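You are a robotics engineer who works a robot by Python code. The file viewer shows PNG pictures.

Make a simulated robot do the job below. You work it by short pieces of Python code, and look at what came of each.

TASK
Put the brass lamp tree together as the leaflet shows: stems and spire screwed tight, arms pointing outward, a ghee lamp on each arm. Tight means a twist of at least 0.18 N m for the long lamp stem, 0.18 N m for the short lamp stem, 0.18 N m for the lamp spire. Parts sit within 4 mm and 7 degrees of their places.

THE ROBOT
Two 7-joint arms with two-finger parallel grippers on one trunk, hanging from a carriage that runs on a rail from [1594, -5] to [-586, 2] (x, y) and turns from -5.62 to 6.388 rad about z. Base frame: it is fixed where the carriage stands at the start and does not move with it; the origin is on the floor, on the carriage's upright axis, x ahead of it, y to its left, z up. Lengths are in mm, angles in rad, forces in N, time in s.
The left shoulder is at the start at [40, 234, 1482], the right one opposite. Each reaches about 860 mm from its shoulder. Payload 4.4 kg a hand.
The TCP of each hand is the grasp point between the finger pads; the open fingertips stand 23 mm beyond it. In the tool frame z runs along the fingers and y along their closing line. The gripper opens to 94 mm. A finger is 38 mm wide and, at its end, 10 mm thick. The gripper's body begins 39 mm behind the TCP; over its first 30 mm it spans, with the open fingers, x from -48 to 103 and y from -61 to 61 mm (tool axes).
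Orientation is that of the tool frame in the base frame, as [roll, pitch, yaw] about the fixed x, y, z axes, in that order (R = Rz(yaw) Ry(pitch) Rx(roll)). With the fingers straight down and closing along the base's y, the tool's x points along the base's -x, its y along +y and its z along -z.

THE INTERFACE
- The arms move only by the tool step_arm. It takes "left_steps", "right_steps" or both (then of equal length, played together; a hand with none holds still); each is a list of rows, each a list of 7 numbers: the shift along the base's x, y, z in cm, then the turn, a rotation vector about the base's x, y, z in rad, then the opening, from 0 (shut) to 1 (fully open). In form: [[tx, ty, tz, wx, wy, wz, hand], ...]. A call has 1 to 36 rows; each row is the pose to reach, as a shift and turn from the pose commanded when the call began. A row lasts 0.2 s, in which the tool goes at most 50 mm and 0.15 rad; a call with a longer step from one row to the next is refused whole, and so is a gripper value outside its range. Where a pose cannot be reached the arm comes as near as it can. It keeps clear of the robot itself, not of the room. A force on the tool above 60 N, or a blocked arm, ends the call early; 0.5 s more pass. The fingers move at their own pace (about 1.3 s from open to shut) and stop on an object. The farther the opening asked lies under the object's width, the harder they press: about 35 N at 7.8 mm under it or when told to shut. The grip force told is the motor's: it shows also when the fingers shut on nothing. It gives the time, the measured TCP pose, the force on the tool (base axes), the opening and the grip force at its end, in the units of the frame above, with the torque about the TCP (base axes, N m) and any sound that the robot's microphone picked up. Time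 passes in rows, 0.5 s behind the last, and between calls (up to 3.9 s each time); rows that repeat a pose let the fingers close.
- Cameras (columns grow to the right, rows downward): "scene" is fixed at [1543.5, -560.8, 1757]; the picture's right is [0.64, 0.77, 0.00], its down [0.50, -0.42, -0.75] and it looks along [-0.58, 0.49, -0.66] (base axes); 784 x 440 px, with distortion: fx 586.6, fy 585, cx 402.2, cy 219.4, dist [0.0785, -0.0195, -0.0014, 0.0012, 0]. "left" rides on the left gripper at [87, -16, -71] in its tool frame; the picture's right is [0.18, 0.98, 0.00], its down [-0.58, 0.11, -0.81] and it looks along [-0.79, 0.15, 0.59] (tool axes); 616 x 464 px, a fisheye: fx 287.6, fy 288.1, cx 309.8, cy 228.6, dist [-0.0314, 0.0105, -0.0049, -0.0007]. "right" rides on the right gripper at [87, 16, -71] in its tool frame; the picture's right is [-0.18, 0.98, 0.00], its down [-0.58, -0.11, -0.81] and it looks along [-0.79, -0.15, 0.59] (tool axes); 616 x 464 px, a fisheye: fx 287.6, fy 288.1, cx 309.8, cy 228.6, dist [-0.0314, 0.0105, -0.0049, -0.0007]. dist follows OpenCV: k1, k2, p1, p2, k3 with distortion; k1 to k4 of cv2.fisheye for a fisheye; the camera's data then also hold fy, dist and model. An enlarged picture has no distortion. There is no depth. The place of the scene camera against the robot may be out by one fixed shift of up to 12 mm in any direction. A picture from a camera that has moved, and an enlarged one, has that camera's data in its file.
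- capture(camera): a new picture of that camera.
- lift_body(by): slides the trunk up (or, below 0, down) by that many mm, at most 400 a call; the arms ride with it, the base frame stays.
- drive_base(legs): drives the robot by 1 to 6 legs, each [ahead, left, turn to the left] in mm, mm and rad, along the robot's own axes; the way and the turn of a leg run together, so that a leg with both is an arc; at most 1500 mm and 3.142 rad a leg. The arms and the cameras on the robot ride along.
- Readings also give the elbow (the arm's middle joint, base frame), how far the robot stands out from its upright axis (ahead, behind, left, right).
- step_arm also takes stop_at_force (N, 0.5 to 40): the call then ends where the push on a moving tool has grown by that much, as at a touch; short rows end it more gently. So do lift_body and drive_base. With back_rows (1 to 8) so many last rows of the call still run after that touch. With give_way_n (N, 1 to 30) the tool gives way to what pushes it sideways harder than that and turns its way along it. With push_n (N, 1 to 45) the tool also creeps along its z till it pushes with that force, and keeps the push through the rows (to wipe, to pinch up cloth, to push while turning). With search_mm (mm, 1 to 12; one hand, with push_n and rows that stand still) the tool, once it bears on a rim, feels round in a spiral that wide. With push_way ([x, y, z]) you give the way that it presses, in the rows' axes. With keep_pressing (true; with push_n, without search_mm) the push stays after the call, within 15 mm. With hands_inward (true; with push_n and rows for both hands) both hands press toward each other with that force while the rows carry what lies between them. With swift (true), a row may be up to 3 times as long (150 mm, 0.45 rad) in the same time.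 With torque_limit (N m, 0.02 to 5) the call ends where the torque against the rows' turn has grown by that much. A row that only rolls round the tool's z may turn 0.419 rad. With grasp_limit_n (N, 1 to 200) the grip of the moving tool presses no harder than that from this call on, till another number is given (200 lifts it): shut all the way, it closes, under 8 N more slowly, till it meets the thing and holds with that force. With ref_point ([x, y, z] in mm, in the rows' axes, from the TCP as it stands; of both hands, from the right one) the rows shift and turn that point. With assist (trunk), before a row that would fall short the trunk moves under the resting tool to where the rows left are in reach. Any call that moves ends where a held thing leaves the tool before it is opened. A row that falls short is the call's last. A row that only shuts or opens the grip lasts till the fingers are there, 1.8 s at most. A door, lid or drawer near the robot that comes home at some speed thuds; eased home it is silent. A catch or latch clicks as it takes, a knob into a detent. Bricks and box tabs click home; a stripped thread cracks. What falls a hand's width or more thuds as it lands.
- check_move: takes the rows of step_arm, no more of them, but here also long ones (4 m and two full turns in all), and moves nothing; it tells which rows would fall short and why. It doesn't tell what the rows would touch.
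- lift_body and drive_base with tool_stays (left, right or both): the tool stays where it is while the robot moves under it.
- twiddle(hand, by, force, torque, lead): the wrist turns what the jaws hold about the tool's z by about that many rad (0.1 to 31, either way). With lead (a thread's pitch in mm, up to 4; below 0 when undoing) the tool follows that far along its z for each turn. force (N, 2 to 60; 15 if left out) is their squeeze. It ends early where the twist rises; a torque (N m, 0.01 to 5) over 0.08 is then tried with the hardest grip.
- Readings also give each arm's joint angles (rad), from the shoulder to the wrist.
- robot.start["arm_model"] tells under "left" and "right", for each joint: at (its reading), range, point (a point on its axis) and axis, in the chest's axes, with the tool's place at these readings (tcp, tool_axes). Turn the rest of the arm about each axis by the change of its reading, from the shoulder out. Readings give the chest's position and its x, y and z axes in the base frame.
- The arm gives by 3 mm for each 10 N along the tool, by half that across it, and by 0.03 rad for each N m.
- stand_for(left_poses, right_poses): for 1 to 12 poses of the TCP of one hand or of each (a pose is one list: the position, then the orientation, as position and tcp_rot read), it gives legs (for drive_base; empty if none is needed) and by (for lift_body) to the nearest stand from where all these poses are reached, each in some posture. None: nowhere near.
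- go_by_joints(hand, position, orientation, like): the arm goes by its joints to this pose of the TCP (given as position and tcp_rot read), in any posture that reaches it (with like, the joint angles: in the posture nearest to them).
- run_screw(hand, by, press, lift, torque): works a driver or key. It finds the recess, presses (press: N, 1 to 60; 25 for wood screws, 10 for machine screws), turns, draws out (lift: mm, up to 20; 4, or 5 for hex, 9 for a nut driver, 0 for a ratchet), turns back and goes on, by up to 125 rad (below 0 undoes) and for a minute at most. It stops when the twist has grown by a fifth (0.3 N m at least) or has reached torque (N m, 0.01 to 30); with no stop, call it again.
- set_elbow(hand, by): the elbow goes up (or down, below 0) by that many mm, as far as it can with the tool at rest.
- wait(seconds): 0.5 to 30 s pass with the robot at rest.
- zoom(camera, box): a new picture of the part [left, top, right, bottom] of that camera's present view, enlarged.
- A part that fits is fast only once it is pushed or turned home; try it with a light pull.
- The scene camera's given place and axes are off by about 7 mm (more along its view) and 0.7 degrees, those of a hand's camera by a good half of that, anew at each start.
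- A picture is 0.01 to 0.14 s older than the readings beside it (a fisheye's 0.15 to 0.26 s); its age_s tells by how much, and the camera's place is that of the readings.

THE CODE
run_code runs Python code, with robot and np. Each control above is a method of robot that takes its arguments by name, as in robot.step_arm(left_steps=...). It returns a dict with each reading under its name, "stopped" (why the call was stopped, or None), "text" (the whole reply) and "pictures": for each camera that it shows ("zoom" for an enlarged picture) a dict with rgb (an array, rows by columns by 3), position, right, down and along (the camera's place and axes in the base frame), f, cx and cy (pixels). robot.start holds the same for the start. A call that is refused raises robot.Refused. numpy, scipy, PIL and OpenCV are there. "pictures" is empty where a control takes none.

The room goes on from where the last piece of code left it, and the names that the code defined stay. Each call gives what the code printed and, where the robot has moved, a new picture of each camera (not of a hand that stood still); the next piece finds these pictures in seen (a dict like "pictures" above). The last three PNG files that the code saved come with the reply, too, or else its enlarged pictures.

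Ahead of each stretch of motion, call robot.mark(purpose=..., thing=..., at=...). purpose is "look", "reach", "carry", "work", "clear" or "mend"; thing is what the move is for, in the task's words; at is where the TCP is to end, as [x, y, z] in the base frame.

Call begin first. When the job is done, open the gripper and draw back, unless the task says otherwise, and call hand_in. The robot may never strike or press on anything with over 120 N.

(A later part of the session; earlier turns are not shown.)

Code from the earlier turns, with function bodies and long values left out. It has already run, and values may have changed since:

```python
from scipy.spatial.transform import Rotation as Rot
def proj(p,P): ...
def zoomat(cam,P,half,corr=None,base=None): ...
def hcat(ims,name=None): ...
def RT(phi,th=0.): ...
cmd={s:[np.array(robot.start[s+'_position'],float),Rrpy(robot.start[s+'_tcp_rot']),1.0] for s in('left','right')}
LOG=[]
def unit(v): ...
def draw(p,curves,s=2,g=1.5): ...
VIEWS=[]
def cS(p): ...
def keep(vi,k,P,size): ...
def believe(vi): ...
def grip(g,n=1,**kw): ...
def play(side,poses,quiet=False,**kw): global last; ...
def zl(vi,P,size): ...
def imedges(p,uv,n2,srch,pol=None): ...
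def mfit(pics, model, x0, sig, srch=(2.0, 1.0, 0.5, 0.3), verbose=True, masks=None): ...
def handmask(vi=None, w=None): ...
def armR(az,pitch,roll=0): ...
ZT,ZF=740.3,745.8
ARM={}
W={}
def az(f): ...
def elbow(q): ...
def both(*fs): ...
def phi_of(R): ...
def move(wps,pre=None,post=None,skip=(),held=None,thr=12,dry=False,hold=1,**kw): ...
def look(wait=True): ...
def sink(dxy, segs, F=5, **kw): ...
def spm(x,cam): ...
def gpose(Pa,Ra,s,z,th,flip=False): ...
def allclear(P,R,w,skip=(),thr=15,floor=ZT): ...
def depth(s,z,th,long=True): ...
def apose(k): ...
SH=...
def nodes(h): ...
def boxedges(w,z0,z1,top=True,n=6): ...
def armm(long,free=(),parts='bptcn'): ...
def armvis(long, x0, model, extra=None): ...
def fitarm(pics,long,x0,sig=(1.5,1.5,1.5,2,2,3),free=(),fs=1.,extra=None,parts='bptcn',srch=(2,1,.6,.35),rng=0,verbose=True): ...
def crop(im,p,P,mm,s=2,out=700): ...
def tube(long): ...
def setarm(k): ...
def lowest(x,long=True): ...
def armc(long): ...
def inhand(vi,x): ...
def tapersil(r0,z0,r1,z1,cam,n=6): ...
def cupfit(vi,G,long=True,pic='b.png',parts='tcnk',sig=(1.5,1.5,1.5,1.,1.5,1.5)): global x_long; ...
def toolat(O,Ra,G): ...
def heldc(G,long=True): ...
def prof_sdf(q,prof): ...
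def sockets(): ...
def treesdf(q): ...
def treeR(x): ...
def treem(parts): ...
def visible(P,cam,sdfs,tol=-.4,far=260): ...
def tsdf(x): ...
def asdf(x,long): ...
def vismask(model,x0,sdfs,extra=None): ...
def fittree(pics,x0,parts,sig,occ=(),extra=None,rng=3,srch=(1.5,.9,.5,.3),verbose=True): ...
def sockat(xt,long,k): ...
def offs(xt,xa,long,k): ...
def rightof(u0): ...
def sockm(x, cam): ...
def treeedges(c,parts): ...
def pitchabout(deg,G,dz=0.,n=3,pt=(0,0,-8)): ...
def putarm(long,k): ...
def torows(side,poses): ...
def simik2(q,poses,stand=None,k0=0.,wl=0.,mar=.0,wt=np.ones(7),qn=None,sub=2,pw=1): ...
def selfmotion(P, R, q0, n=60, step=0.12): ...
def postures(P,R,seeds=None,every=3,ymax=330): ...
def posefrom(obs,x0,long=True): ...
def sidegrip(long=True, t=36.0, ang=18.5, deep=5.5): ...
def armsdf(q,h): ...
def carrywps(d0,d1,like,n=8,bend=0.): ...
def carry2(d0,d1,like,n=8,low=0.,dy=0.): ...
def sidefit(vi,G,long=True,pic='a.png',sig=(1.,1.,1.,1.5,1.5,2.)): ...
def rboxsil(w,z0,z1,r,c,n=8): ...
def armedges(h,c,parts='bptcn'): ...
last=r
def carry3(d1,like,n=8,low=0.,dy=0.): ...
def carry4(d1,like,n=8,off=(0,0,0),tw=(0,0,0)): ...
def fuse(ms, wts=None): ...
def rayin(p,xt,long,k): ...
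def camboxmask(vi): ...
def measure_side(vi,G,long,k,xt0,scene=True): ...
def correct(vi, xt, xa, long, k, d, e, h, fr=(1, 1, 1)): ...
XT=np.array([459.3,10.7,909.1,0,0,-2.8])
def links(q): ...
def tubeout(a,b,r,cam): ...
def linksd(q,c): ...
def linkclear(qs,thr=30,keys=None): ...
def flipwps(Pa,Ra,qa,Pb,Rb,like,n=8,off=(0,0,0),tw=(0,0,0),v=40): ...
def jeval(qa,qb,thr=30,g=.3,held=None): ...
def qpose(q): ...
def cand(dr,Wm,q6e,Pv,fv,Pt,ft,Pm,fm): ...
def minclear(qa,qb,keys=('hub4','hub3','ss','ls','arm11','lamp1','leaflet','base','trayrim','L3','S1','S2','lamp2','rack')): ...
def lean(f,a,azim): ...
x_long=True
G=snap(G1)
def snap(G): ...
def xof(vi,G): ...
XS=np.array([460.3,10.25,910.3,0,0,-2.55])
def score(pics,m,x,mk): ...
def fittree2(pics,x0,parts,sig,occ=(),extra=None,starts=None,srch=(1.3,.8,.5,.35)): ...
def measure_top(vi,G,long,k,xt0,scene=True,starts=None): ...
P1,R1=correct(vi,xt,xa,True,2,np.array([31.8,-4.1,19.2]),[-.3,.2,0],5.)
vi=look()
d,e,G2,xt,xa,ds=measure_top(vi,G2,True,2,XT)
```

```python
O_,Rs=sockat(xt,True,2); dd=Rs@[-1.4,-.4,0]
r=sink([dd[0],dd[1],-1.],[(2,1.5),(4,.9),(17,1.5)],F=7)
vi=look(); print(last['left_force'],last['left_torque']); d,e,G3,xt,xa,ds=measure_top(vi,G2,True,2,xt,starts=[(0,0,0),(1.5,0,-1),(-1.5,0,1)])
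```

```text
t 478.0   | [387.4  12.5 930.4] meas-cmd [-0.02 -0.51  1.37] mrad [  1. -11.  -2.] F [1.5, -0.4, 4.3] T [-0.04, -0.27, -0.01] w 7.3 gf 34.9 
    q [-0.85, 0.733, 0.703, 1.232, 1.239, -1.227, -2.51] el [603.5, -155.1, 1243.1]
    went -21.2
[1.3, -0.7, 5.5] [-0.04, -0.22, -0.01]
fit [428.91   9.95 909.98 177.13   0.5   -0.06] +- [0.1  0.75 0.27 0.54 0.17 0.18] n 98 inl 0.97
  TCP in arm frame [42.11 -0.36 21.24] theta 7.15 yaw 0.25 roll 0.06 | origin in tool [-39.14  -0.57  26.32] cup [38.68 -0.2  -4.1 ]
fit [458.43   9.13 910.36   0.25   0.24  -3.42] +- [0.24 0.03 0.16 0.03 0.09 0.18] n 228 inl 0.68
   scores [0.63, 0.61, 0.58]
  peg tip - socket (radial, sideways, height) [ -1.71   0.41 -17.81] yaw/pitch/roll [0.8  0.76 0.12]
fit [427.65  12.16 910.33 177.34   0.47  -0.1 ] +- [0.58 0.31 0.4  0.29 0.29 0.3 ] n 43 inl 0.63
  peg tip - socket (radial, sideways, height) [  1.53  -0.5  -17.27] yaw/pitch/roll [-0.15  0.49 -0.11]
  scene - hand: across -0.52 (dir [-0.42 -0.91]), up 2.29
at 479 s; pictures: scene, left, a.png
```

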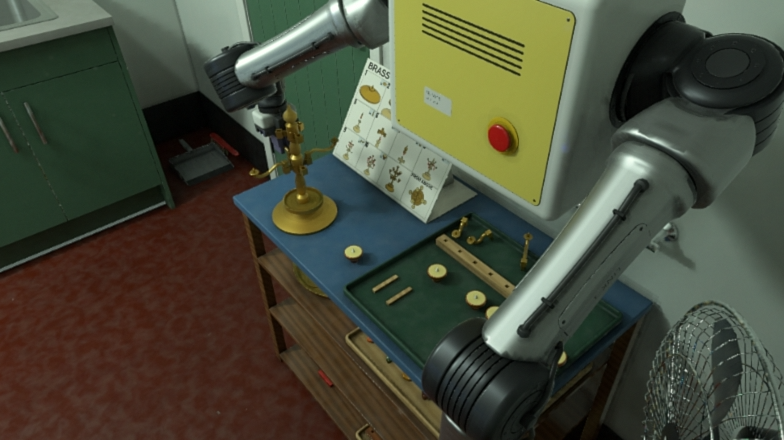

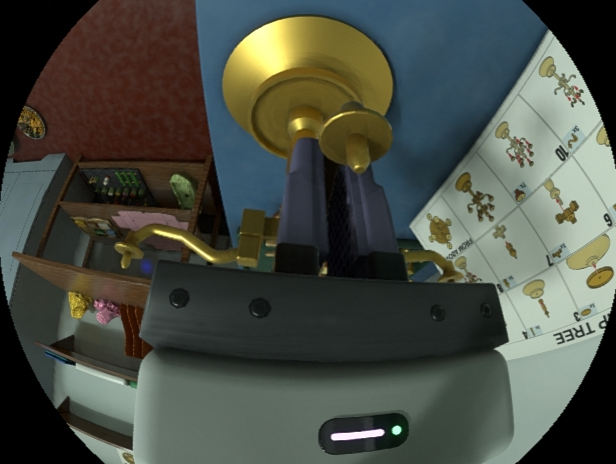

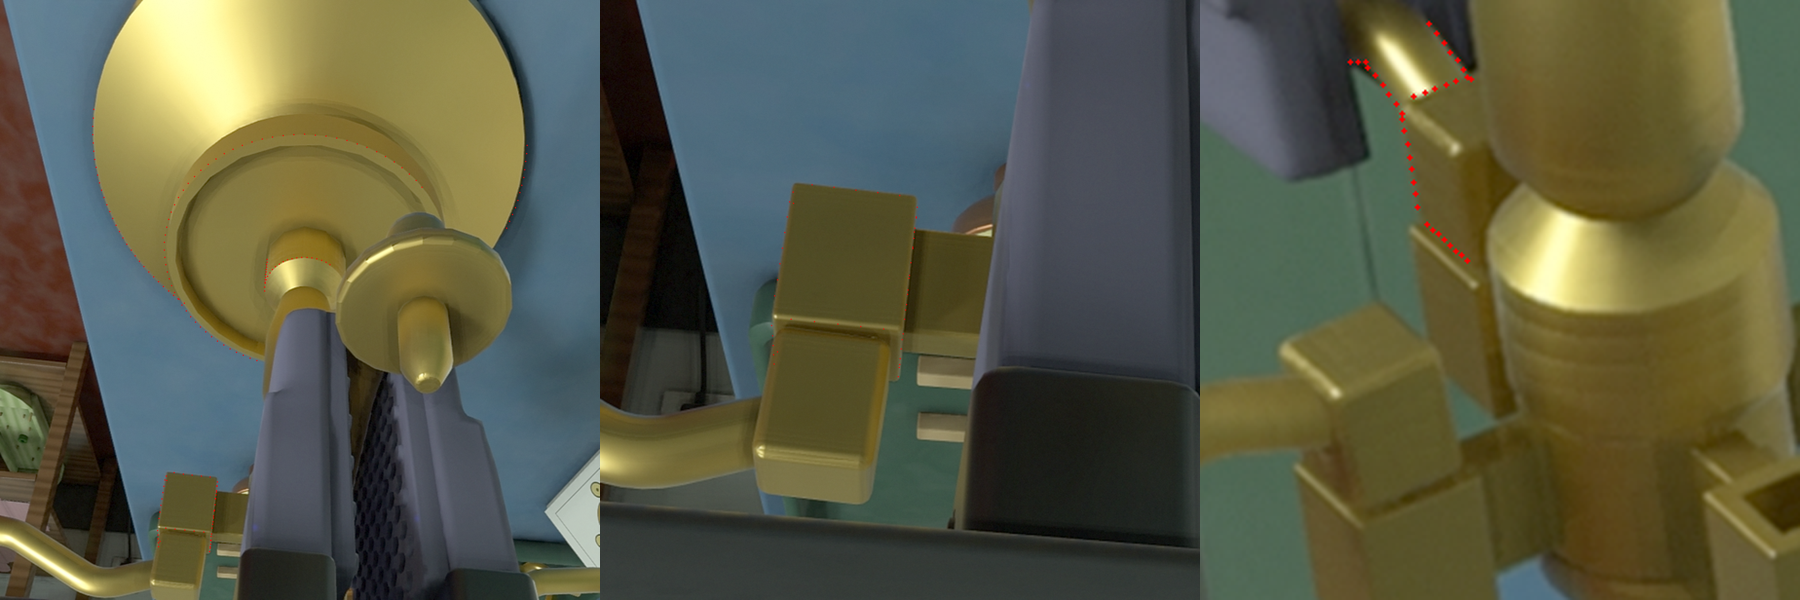

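```python
putarm(True,2)
Pb,Rb=apose('L3'); P3,R3=gpose(Pb,Rb,27,22,-11); print(P3,depth(27,22,-11),allclear(P3,R3,21,floor=ZF,thr=20))
PPRE=P3+Rb@[-38,0,40]; P0,R0,_=cmd['left']; f0=phi_of(R0)
w=[dict(P=P0+22*az(f0)+[0,0,48],R=R0,v=22,b=20),dict(P=[385,110,1020],R=RT(f0-10,6),b=50),dict(P=[530,165,1010],R=RT(f0-20,2),b=70),dict(P=[800,170,885],R=RT(f0-40,-4),b=90),dict(P=PPRE+[-20,-25,14],R=R3,v=34,b=25),dict(P=PPRE,v=20)]
ps=move(w+[dict(P=P3+Rb@[-12,0,14]),dict(P=P3)],pre=.3,dry=True,thr=22); qs=simik2(last['left_joint angles'],ps); print(qs[-1]); linkclear(qs)
```

```text
[959.82 306.04 785.29] [15.6, 17.1, 11.4, 3.6, -0.7] ('tip 13.4 cam 112.6 wall 59', [('trayrim', 'finger', 2.4), ('L3', 'finger', 4.4), ('lampB', 'finger', 12.5), ('rail', 'cam', 17.0)])
  clearances: [('trayrim', 'finger', 2.0, 27), ('rail', 'cam', 6.7, 25), ('arm12', 'finger', 7.2, 2), ('L3', 'finger', 7.6, 26), ('lampB', 'finger', 7.9, 25), ('hub3', 'box', 11.3, 0), ('floor', 'finger', 13.4, 27), ('hub4', 'finger', 14.5, 0), ('ss', 'box', 15.4, 0), ('spire', 'box', 19.7, 0), ('rail', 'wrist', 20.5, 27)] rows 28
[-0.1   0.18 -0.58  1.48 -0.08 -1.23 -1.94]
  links: [] elbow y max 21.0 q2 min 0.18
at 479 s; pictures: scene
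```

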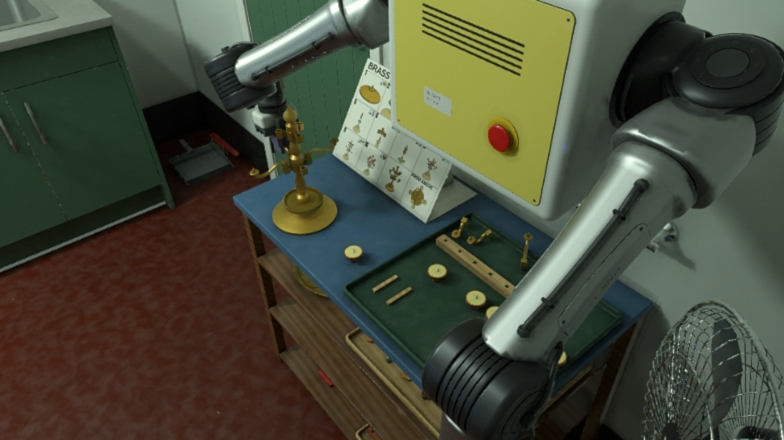

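```python
def letgo(thing,at,g=.3,up=1.5):
    robot.mark(purpose='clear',thing=thing,at=[float(v) for v in np.round(at)])
    P,R,g0=cmd['left']; return play('left',([(P+[0,0,up],R,g0)] if up else [])+[(P+[0,0,up],R,g)],quiet=True)
PPRE=P3+Rb@[-50,0,38]; w[-2]['P']=PPRE+[-25,-20,16]; w[-2]['g']=.26; w[-1]['P']=PPRE
letgo('long lamp arm',w[0]['P']); robot.mark(purpose='reach',thing='long lamp arm',at=[float(v) for v in P3.round()])
r=move(w,thr=18); print(r['stands out'])
vi=look(); hm=handmask(vi); pa=zl(vi,Pb+Rb@[35,0,8],30); pb=zl(vi,Pb+Rb@[5,0,0],24)
x3,i3=fitarm([pa,pb],True,ARM['L3'],sig=(1.5,1.5,1.,1.5,.5,1),rng=4,extra=[hm]*2,parts='Bptcnk'); print(lowest(x3))
for k,P_,s_ in (('lampB',[1025.7,297,770],32),('S2',[845,280,770],42),('S1',[785,268,770],42),('S3',[1048,225,775],40)): keep(vi,k,P_,s_)
hcat([i.resize((700,700)) for i in i3]).save('a.png')
```

```text
clearances: [('arm12', 'finger', 7.2, 1), ('hub3', 'box', 13.6, 0)] rows 25
t 485.3   | [988.7 265.3 823.2] meas-cmd [ 1.04  0.27 -0.65] mrad [-2. -0. -5.] F [0.0, -0.3, -0.7] T [0.0, 0.01, 0.0] w 25.4 gf 0.1 
    q [-0.222, 0.143, -0.579, 1.672, -0.173, -1.342, -1.934] el [833.0, -23.5, 1065.3]
[347.0, 346.0, 342.0, 292.0]
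fit [975.48 282.24 764.54 124.12   0.25   0.31] +- [0.1  0.07 0.32 0.05 0.28 0.17] n 152 inl 0.89
(np.float64(747.21), np.float64(761.07))
at 486 s; pictures: scene, left, a.png
```

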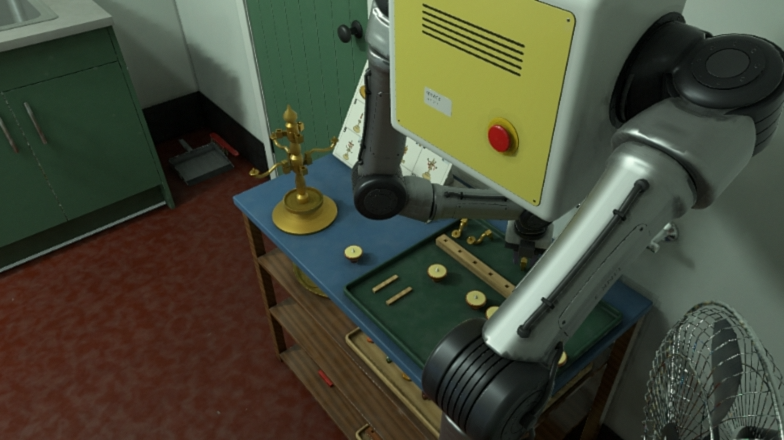

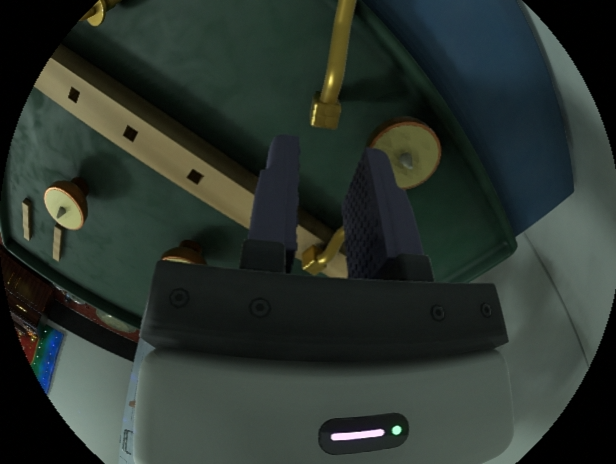

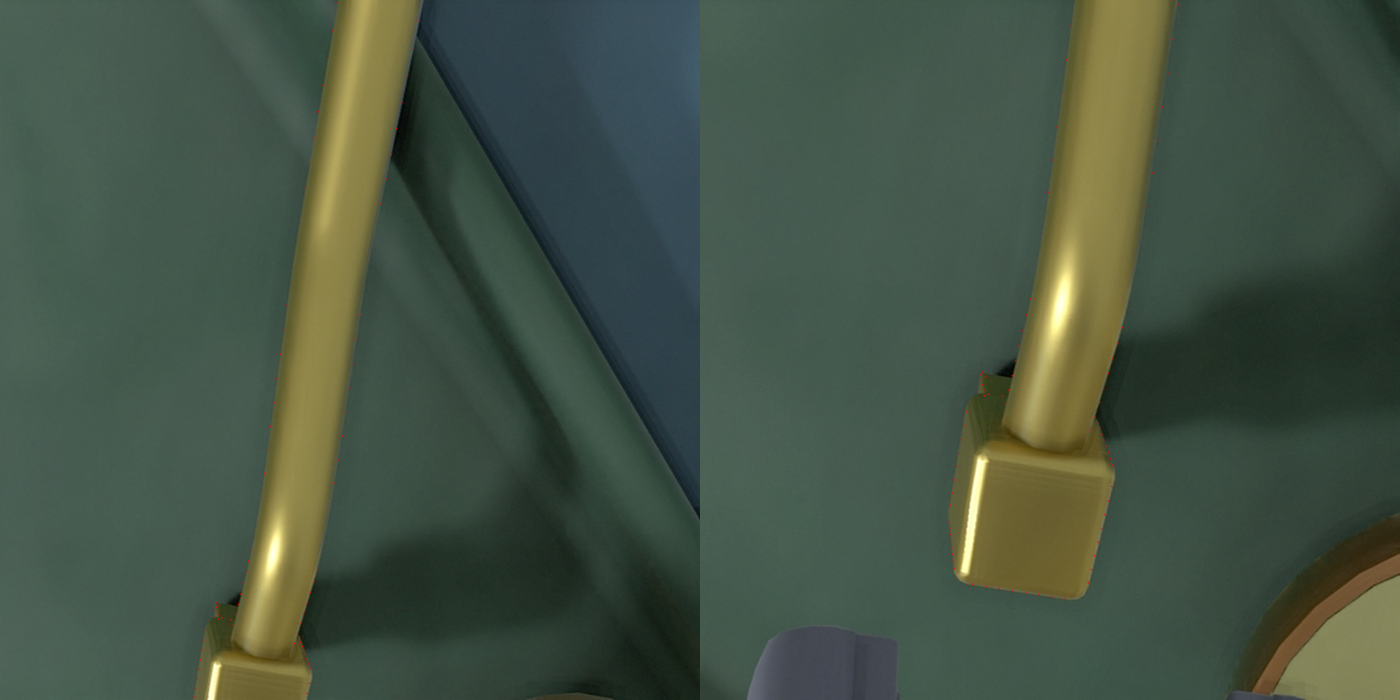

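```python
ARM['L3']=[x3[0],x3[1],764.2,124.12,.4,0.]; setarm('L3'); believe(vi); Pb,Rb=apose('L3'); P3,R3=gpose(Pb,Rb,27.5,22,-11)
r=move([dict(P=P3+Rb@[-18,0,15],R=R3,v=18,b=8,g=.24)],thr=20,hold=0)
r=move([dict(P=P3,v=5,g=.225)],thr=10,stop_at_force=5)
vi=look(); hm=handmask(vi); pa=zl(vi,Pb+Rb@[72,0,18],22); pb=zl(vi,Pb+Rb@[12,0,6],22)
x3,i3=fitarm([pa,pb],True,ARM['L3'],sig=(1.5,1.5,1.5,1.5,1,2),rng=2,extra=[hm]*2,parts='Bptcnk'); print(lowest(x3)); x_long=True; G0=inhand(vi,x3)
hcat([i.resize((700,700)) for i in i3]).save('a.png')
```

```text
clearances: [('L3', 'finger', 4.8, 3), ('lampB', 'finger', 6.1, 2), ('rail', 'cam', 10.9, 3)] rows 4
t 487.1   | [968.8 291.4 800.9] meas-cmd [-1.21  1.08 -0.23] mrad [-0.  4. -3.] F [-0.3, -0.3, -0.1] T [0.01, 0.01, 0.0] w 23.3 gf 0.0 
    q [-0.157, 0.157, -0.557, 1.557, -0.129, -1.272, -1.951] el [824.6, 2.7, 1063.9]
  clearances: [('trayrim', 'finger', 3.3, 4), ('L3', 'finger', 4.2, 3), ('lampB', 'finger', 8.3, 0)] rows 5
t 489.0   | [957.8 305.7 785.1] meas-cmd [-2.17  0.57 -0.91] mrad [ 6. -0. -3.] F [1.3, 0.0, -1.0] T [-0.03, 0.0, -0.02] w 20.8 gf 0.0 
    q [-0.124, 0.15, -0.531, 1.48, -0.11, -1.215, -1.977] el [824.9, 15.2, 1064.4]
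fit [977.55 280.79 762.02 124.42  -0.24   0.48] +- [0.05 0.05 0.08 0.04 0.08 0.13] n 162 inl 0.81
(np.float64(744.69), np.float64(759.12))
  TCP in arm frame [30.58  1.46 23.12] theta -10.55 yaw -0.45 roll 0.70 | origin in tool [-34.29   1.42  17.15] cup [49.09  1.03 11.82]
at 490 s; pictures: scene, left, a.png
```

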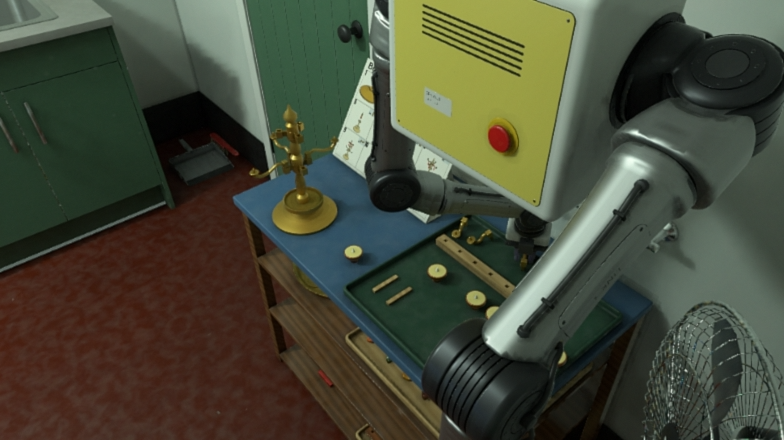

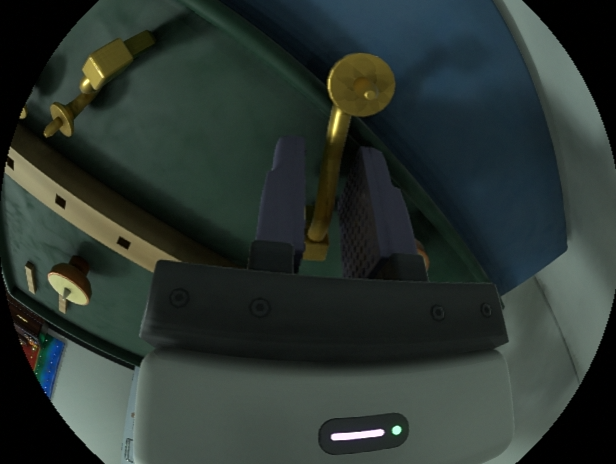

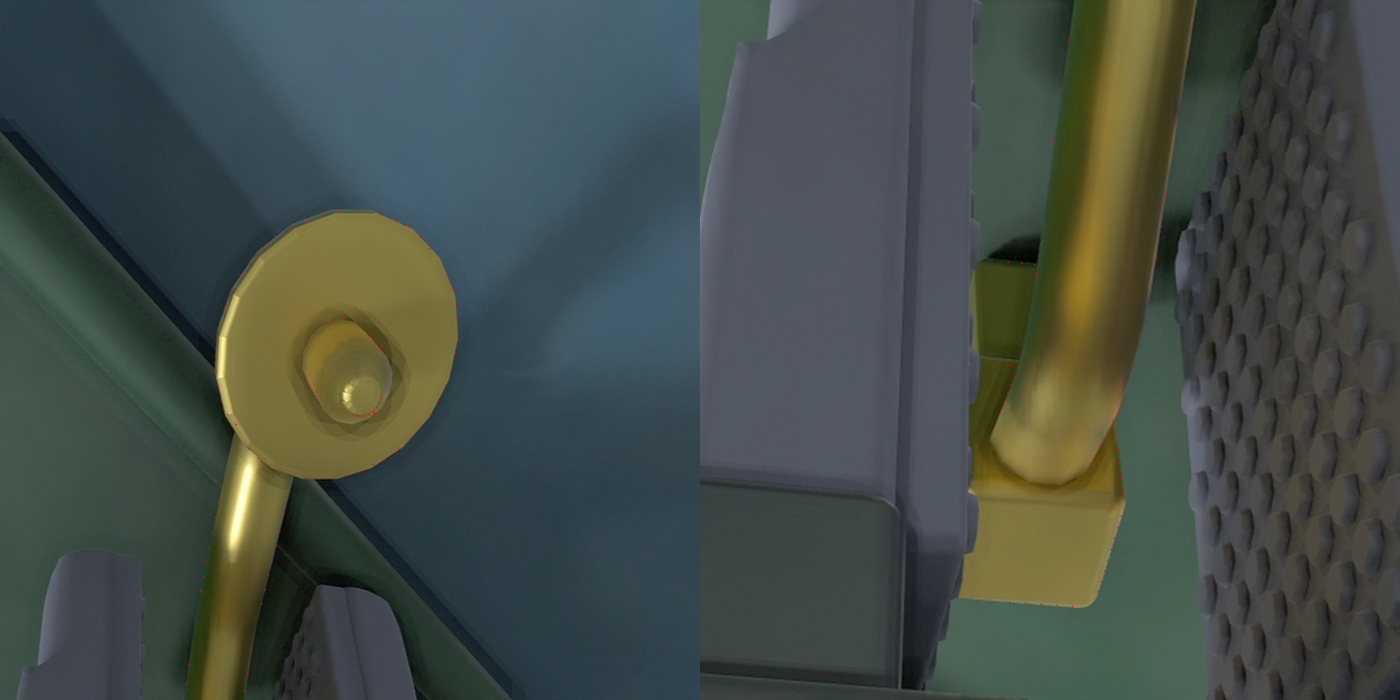

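```python
Rb=armR(*x3[3:6]); dd=Rb@[-2.4,-1.3,-2.8]; P,R,g=cmd['left']
r=play('left',[(P+dd/2,R,g),(P+dd,R,g),(P+dd,R,0.)]); G0=(G0[0]-VIEWS[vi]['R'].T@dd,G0[1]); W.pop('L3',None)
vi=look(); G1,x=cupfit(vi,G0,pic=None); G=snap(G1); P0,R0,_=cmd['left']
tipz=(P0+R0@(G[0]+G[1]@[2.6,0,-17.3]))[2]; print('tip z believed',tipz)
def at(xy,azm,pit,z,G):
    Ra_=armR(azm,pit,0); return toolat(np.r_[xy,z]-Ra_@[2.6,0,-17.3],Ra_,G)
PS,RS=at([605,70],-80,12.7,tipz-5.5+5,G); print(PS)
w=[dict(P=P0+[0,0,7],R=R0,v=6,b=4),dict(P=P0+Rb@[-48,0,32],R=R0,v=20,b=20),dict(P=[930,195,850],R=RT(150,-6),v=34,b=50),dict(P=[740,90,850],R=RT(225,-2),b=60),dict(P=PS+[10,5,45],R=RS,b=25),dict(P=PS,v=14)]
ps=move(w,held=heldc(G),dry=True,thr=20); qs=simik2(last['left_joint angles'],ps); print(qs[-1],elbow(qs[-1])); linkclear(qs)
Pb=PS+RS@G[0]-[0,0,5]; Rb2=RS@G[1]; PT,RT2=gpose(Pb,Rb2,43.5,23.6,20.5); print(depth(43.5,23.6,20.5),allclear(PT,RT2,18,thr=25,floor=tipz-5.5))
```

```text
t 490.8   | [962.1 306.7 783.4] meas-cmd [-0.27  2.82  0.21] mrad [ 8.  1. -3.] F [-0.4, -0.5, 0.5] T [0.0, 0.03, -0.01] w 7.7 gf 34.8 
    q [-0.122, 0.143, -0.536, 1.468, -0.119, -1.208, -1.972] el [829.5, 17.1, 1059.9]
fit [977.62 282.42 763.42 123.75   0.2    0.88] +- [0.2  0.19 0.3  0.25 0.19 0.25] n 98 inl 0.9
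  TCP in arm frame [27.7   0.3  20.32] theta -11.07 yaw 0.22 roll 1.10 | origin in tool [-31.09  -0.2   14.62] cup [52.34  0.51 10.07]
tip z believed 745.7648278782734
[610.69  37.74 776.46]
  clearances: [('trayrim', 'held', 2.7, 0), ('floor', 'held', 4.7, 28), ('trayrim', 'finger', 6.8, 0), ('rail', 'cam', 11.7, 1), ('floor', 'finger', 12.6, 28), ('lampB', 'finger', 15.0, 2), ('lampB', 'held', 18.6, 1)] rows 29
[-0.51 -0.    0.81  1.49  0.41 -1.13 -0.76] [ 846.53 -129.51 1097.08]
  links: [] elbow y max 12.0 q2 min -0.05
[6.6, 6.0, 4.8, 4.5, 6.9] ('tip 1.3 cam 21.7 wall 520', [('lamp1', 'body', 19.4), ('lamp1', 'finger', 21.4)])
at 491 s; pictures: scene, left, 874_zoom.png
```

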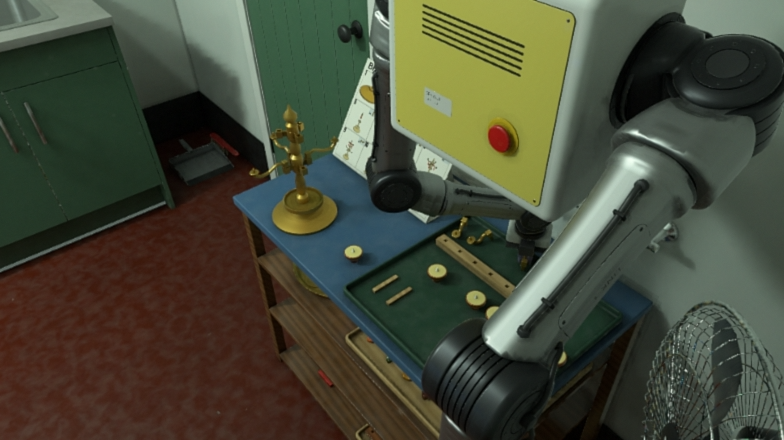

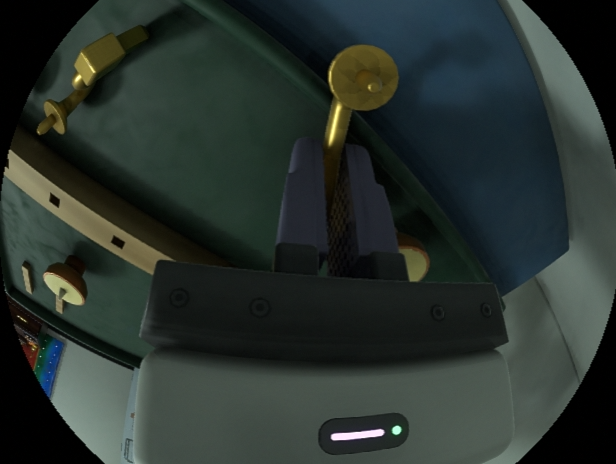

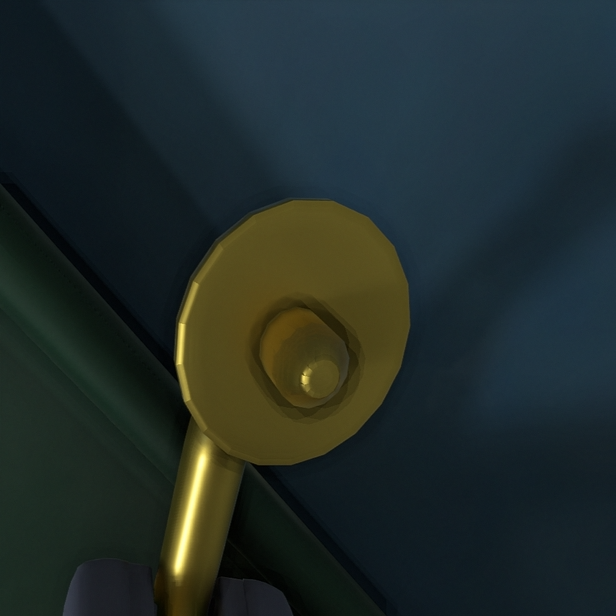

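```python
import inspect
print(cmd['left'][0], phi_of(cmd['left'][1]), cmd['left'][2])
print(G)
for x in w: print({k:(np.round(v,2) if k!='R' else round(phi_of(v),1)) for k,v in x.items()})
```

```text
[962.37 303.88 783.19] 124.12000000000002 0.0
(array([-31.09,   0.  ,  14.63]), array([[ 0.98,  0.  ,  0.19],
       [ 0.  , -1.  ,  0.  ],
       [ 0.19,  0.  , -0.98]]))
{'P': array([962.37, 303.88, 790.19]), 'R': np.float64(124.1), 'v': np.int64(6), 'b': np.int64(4)}
{'P': array([989.8 , 264.33, 814.99]), 'R': np.float64(124.1), 'v': np.int64(20), 'b': np.int64(20)}
{'P': array([930, 195, 850]), 'R': np.float64(150.0), 'v': np.int64(34), 'b': np.int64(50)}
{'P': array([740,  90, 850]), 'R': np.float64(-135.0), 'b': np.int64(60)}
{'P': array([620.69,  42.74, 821.46]), 'R': np.float64(-80.0), 'b': np.int64(25)}
{'P': array([610.69,  37.74, 776.46]), 'v': np.int64(14)}
at 491 s; pictures: none, as the robot has not moved
```

```python
robot.mark(purpose='carry',thing='long lamp arm',at=[611,38,771])
r=move(w,held=heldc(G))
vi=look(); G,x=cupfit(vi,G,True); G=snap(G); print(G[0].round(2)); print(lowest(xof(vi,G)))
```

```text
clearances: [('trayrim', 'held', 2.7, 0), ('floor', 'held', 4.7, 28), ('trayrim', 'finger', 6.8, 0), ('rail', 'cam', 11.7, 1)] rows 29
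t 497.6   | [608.8  39.6 776.4] meas-cmd [-1.89  1.86 -0.06] mrad [-0.  4. -1.] F [0.1, 0.7, -0.7] T [0.03, 0.02, 0.01] w 7.6 gf 35.4 
    q [-0.504, 0.002, 0.806, 1.485, 0.41, -1.129, -0.754] el [845.9, -128.7, 1097.4]
fit [604.34  70.01 762.95 -80.14  12.66   0.93] +- [0.27 0.09 0.29 0.25 0.18 0.27] n 102 inl 0.85
  TCP in arm frame [27.73  0.47 20.48] theta -11.00 yaw 0.04 roll 1.18 | origin in tool [-31.13   0.02  14.82] cup [52.29  0.51 10.16]
[-31.13   0.    14.83]
(np.float64(745.39), np.float64(745.36))
at 498 s; pictures: scene, left, b.png
```

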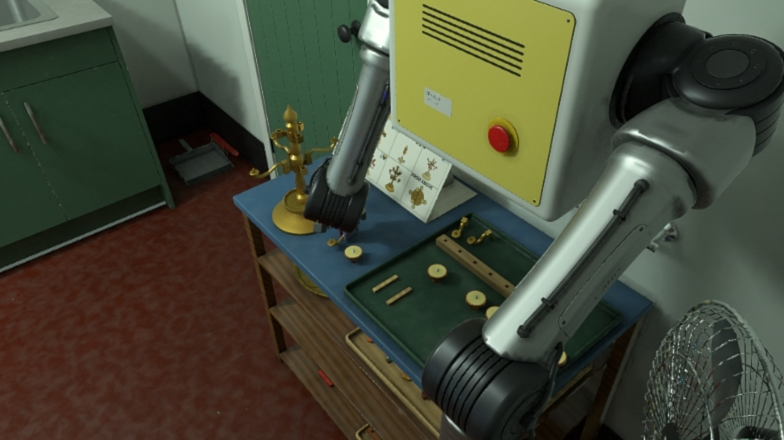

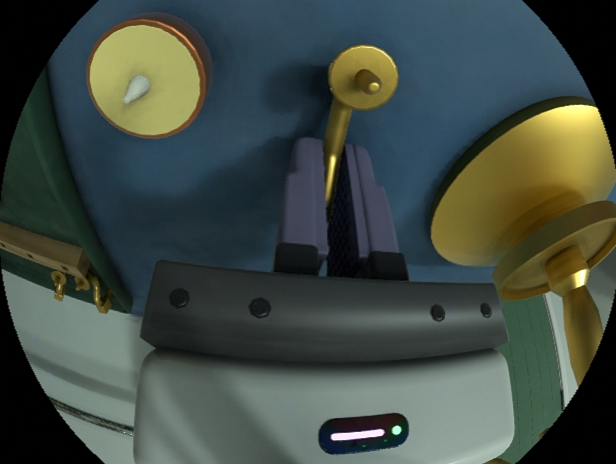

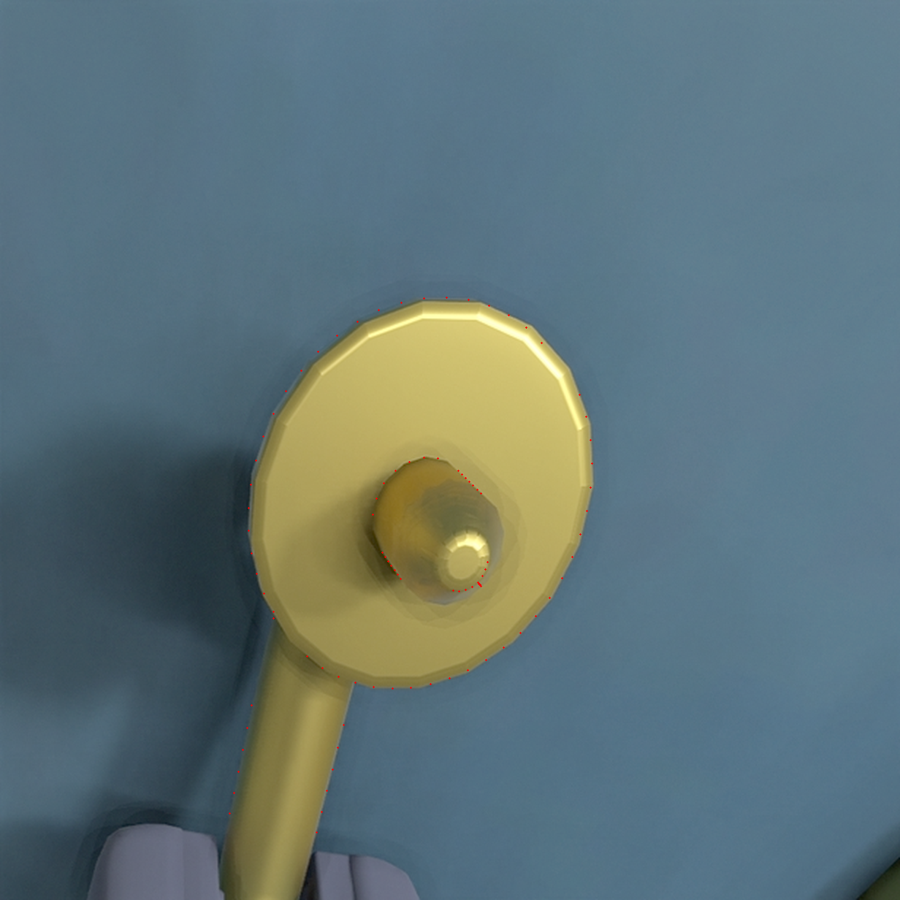

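```python
r=sink([0,0],[(7,.7)],F=2)
vi=look(); G2,x=cupfit(vi,G,True); believe(vi); G2=snap(G2); xb=xof(vi,G2); print(np.round(xb,2),lowest(xb))
for i in range(len(LOG)-1,max(len(LOG)-1,0),-1): pass
print(type(LOG),len(LOG)); print(LOG[-1] if not isinstance(LOG[-1],dict) else list(LOG[-1].keys()))
```

```text
t 500.5 STOP: stopped in row 10 (left hand): the force on the tool changed by as much as was asked; the commanded pose now lies on the row's line, as far along as the tool got | [608.4  39.2 770.9] meas-cmd [-2.29  1.46  0.  ] mrad [-0.  4. -1.] F [-0.5, 0.0, 0.4] T [0.07, 0.04, -0.02] w 7.6 gf 34.8 
    q [-0.497, 0.005, 0.805, 1.463, 0.41, -1.112, -0.757] el [843.2, -127.3, 1096.2]
    went -5.2
fit [603.7   69.91 757.04 -80.33  12.15   0.59] +- [0.23 0.08 0.27 0.21 0.16 0.23] n 102 inl 0.89
  TCP in arm frame [27.72  0.23 20.93] theta -10.48 yaw 0.27 roll 0.86 | origin in tool [-31.06  -0.21  15.54] cup [52.31  0.47 10.12]
[603.5   69.87 757.04 -80.06  12.15  -0.22] (np.float64(739.48), np.float64(740.03))
<class 'list'> 182
['stopped', 'text', 't', 'left_position', 'left_tcp_rot', 'left_force', 'left_mean force', 'left_torque', 'left_gripper_width', 'left_gripper_force', 'left_joint angles', 'left_elbow', 'right_position', 'right_tcp_rot', 'right_force', 'right_mean force', 'right_torque', 'right_gripper_width', 'right_gripper_force', 'right_joint angles', 'right_elbow', 'trunk travel left (down, up)', 'robot x, y, heading', 'stands out', 'chest position', 'chest axes', 'pictures']
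at 501 s; pictures: scene, left, b.png
```

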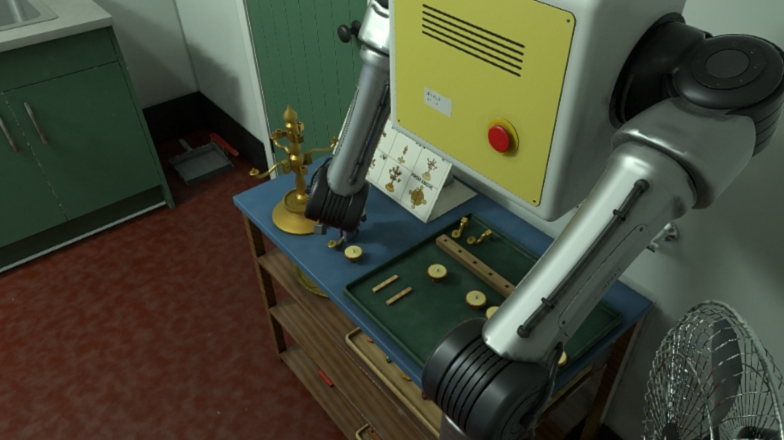

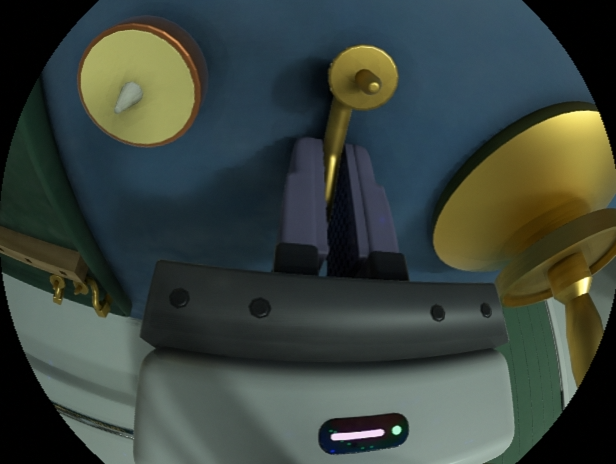

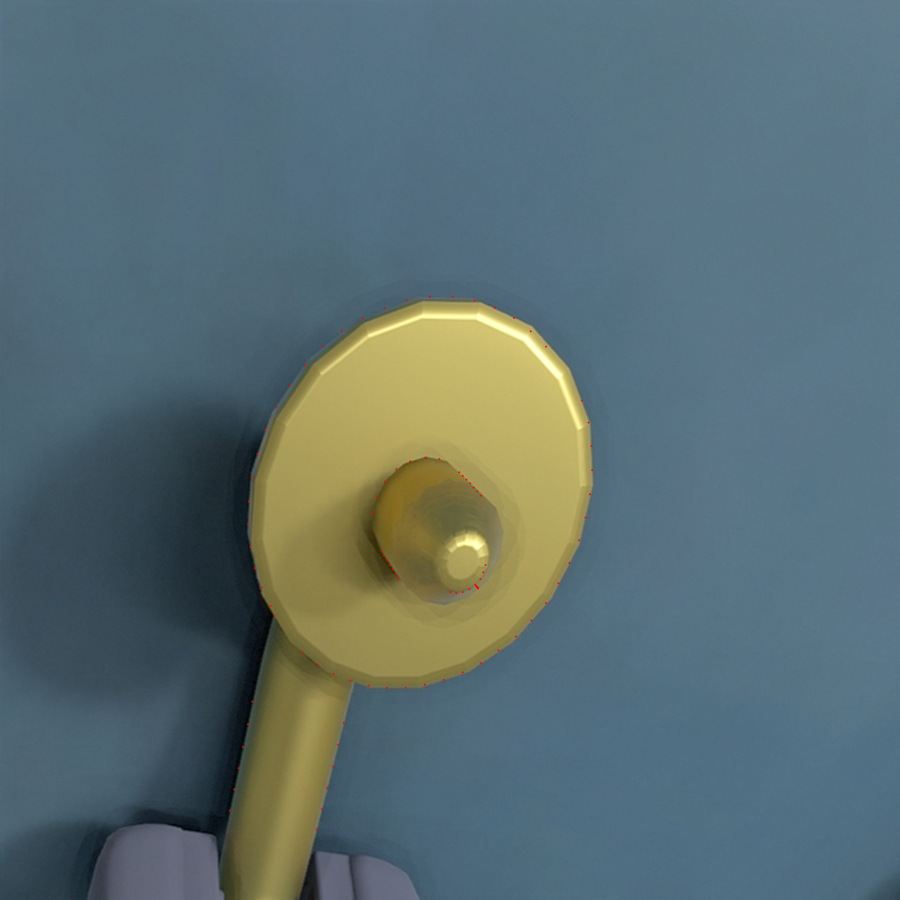

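```python
xr=np.array([603.6,69.9,757.75,-80.1,12.7,0]); print(lowest(xr))
Pb=xr[:3]; Rb=armR(*xr[3:6]); Pg,Rg=gpose(Pb,Rb,43.5,23.6,20.5)
tips=np.array([[sx*19,sy*9,23] for sx in(-1,1) for sy in (-1,1)])
print(Pg,(tips@Rg.T+Pg)[:,2].round(2),depth(43.5,23.6,20.5))
P0,R0,_=cmd['left']; print((tips@R0.T+P0)[:,2].round(2))
w=[dict(P=Pg,R=Rg,g=.2)]
ps=move(w,pre=.2,v=5,w=.07,dry=True)
print([round((tips@R.T+P)[:,2].min(),1) for P,R,g in ps])
```

```text
(np.float64(740.21), np.float64(740.13))
[611.79  22.99 771.21] [762.37 762.37 741.56 741.56] [6.6, 6.0, 4.8, 4.5, 6.9]
[749.2  749.27 748.09 748.16]
  clearances: [('floor', 'finger', 1.3, 11)] rows 12
[np.float64(748.1), np.float64(747.9), np.float64(747.2), np.float64(746.1), np.float64(745.1), np.float64(744.2), np.float64(743.4), np.float64(742.7), np.float64(742.2), np.float64(741.8), np.float64(741.6), np.float64(741.6)]
at 501 s; pictures: scene
```

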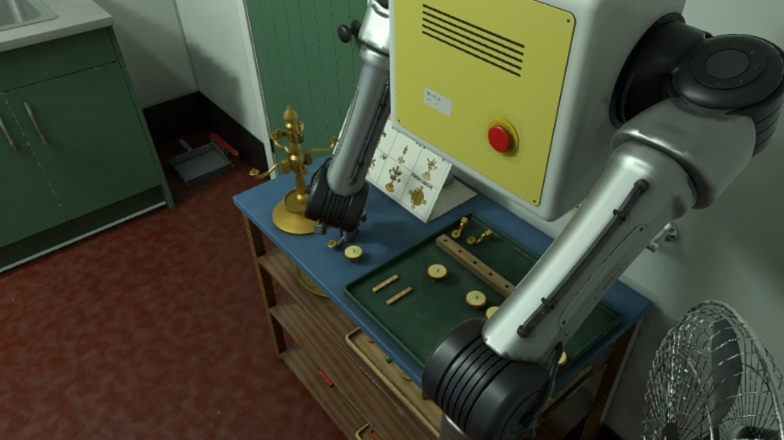

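```python
robot.mark(purpose='reach',thing='long lamp arm',at=[612,23,771])
r=move(w,pre=.2,v=5,w=.07,stop_at_force=5)
vi=look(); V=VIEWS[vi]; x_long=True
p=zl(vi,Pb+Rb@[42,0,5],55); x,im=fitarm([p],True,xr,sig=(1.5,1.5,1,1.5,1,1.5),rng=2,extra=[handmask(vi)],parts='Bptcnk')
im[0].resize((900,900)).save('b.png'); G=inhand(vi,x); print(lowest(x))
```

```text
clearances: [('floor', 'finger', 1.3, 11)] rows 12
t 504.3   | [611.5  22.9 770.9] meas-cmd [-0.29 -0.09 -0.31] mrad [ 2. -6.  1.] F [0.2, 0.0, 0.0] T [0.0, -0.01, -0.02] w 18.7 gf 0.0 
    q [-0.599, -0.038, 0.869, 1.332, 1.246, -0.737, -1.433] el [858.2, -161.5, 1113.6]
fit [604.71  69.51 758.13 -80.45  13.05   0.29] +- [0.18 0.2  0.2  0.15 0.13 0.27] n 145 inl 0.86
  TCP in arm frame [42.75 -0.42 22.93] theta 20.19 yaw 0.46 roll 0.13 | origin in tool [-32.21  -0.81  36.27] cup [ 36.74  -0.12 -10.91]
(np.float64(740.58), np.float64(740.11))
at 505 s; pictures: scene, left, b.png
```

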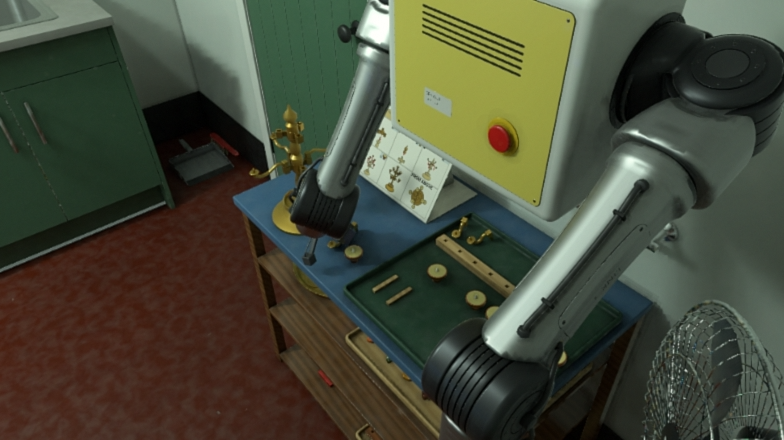

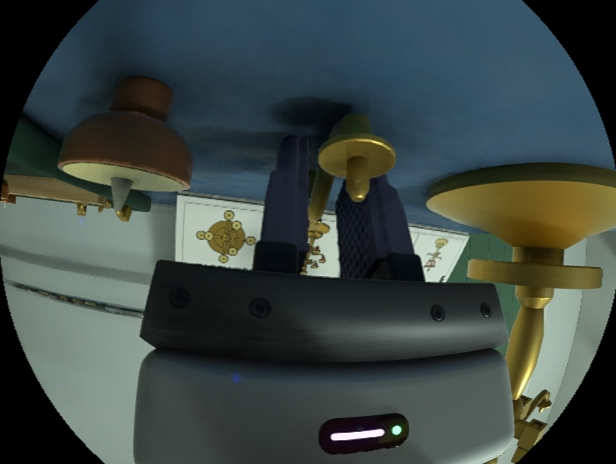

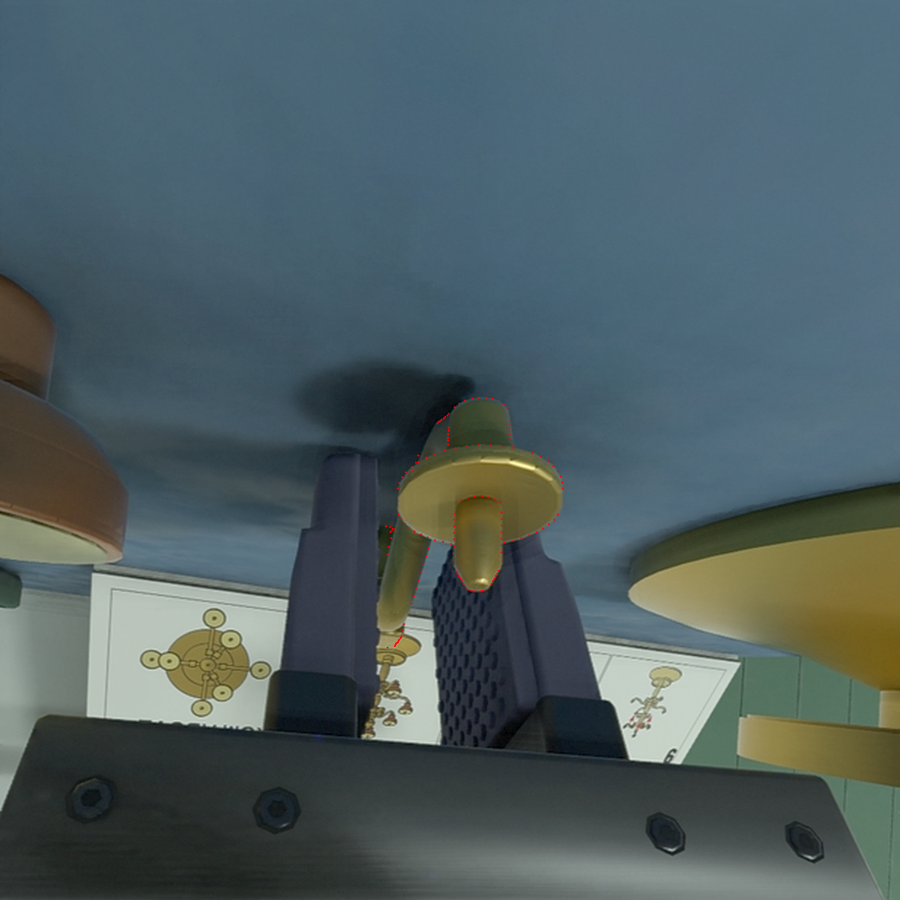

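```python
r=grip(0.)
vi=look(); G,x=cupfit(vi,G,True); G=snap(G); print(G[0].round(2))
O,Ra=sockat(XT,True,0); Pt,Rt=toolat(O+[0,0,23],Ra,G); print(Pt,phi_of(Rt))
for dz in (23,10,0):
    P_,R_=toolat(O+[0,0,dz],Ra,G); print(dz,allclear(P_,R_,8,thr=15))
print(list(W.keys()))
```

```text
t 505.6   | [612.9  23.8 770.7] meas-cmd [ 1.11  0.81 -0.51] mrad [ 1. -5.  1.] F [0.1, 0.6, 0.3] T [-0.01, -0.02, 0.0] w 7.2 gf 34.8 
    q [-0.599, -0.038, 0.867, 1.333, 1.246, -0.738, -1.431] el [858.2, -161.5, 1113.6]
    {'left_mean force': [0.07, 0.0, 0.1], 'right_mean force': [0.18, -0.42, 0.39]}
fit [604.81  69.48 758.18 -80.54  13.15   1.42] +- [0.29 0.12 0.25 0.22 0.16 0.17] n 119 inl 0.88
  TCP in arm frame [42.68 -0.01 22.96] theta 20.10 yaw 0.55 roll 1.28 | origin in tool [-32.19  -0.93  36.22] cup [ 36.83   0.3  -10.85]
[-32.19   0.    36.23]
[532.89   7.1  955.06] -2.8000000000000003
23 ('tip 186.6 cam 233.6 wall 403', [('hub3', 'box', 11.5)])
10 ('tip 173.6 cam 220.6 wall 403', [('hub3', 'box', 4.6)])
0 ('tip 163.6 cam 210.6 wall 403', [('hub3', 'box', 4.6), ('hub4', 'finger', 11.3)])
['S1', 'S2', 'S3', 'lamp1', 'lamp2', 'lamp3', 'lamp4', 'lamp5', 'lamp6', 'lampB', 'base', 'rack', 'trayrim', 'rail', 'leaflet', 'ls', 'hub4', 'ss', 'hub3', 'spire', 'arm13', 'arm11', 'arm12']
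at 506 s; pictures: scene, left, b.png
```

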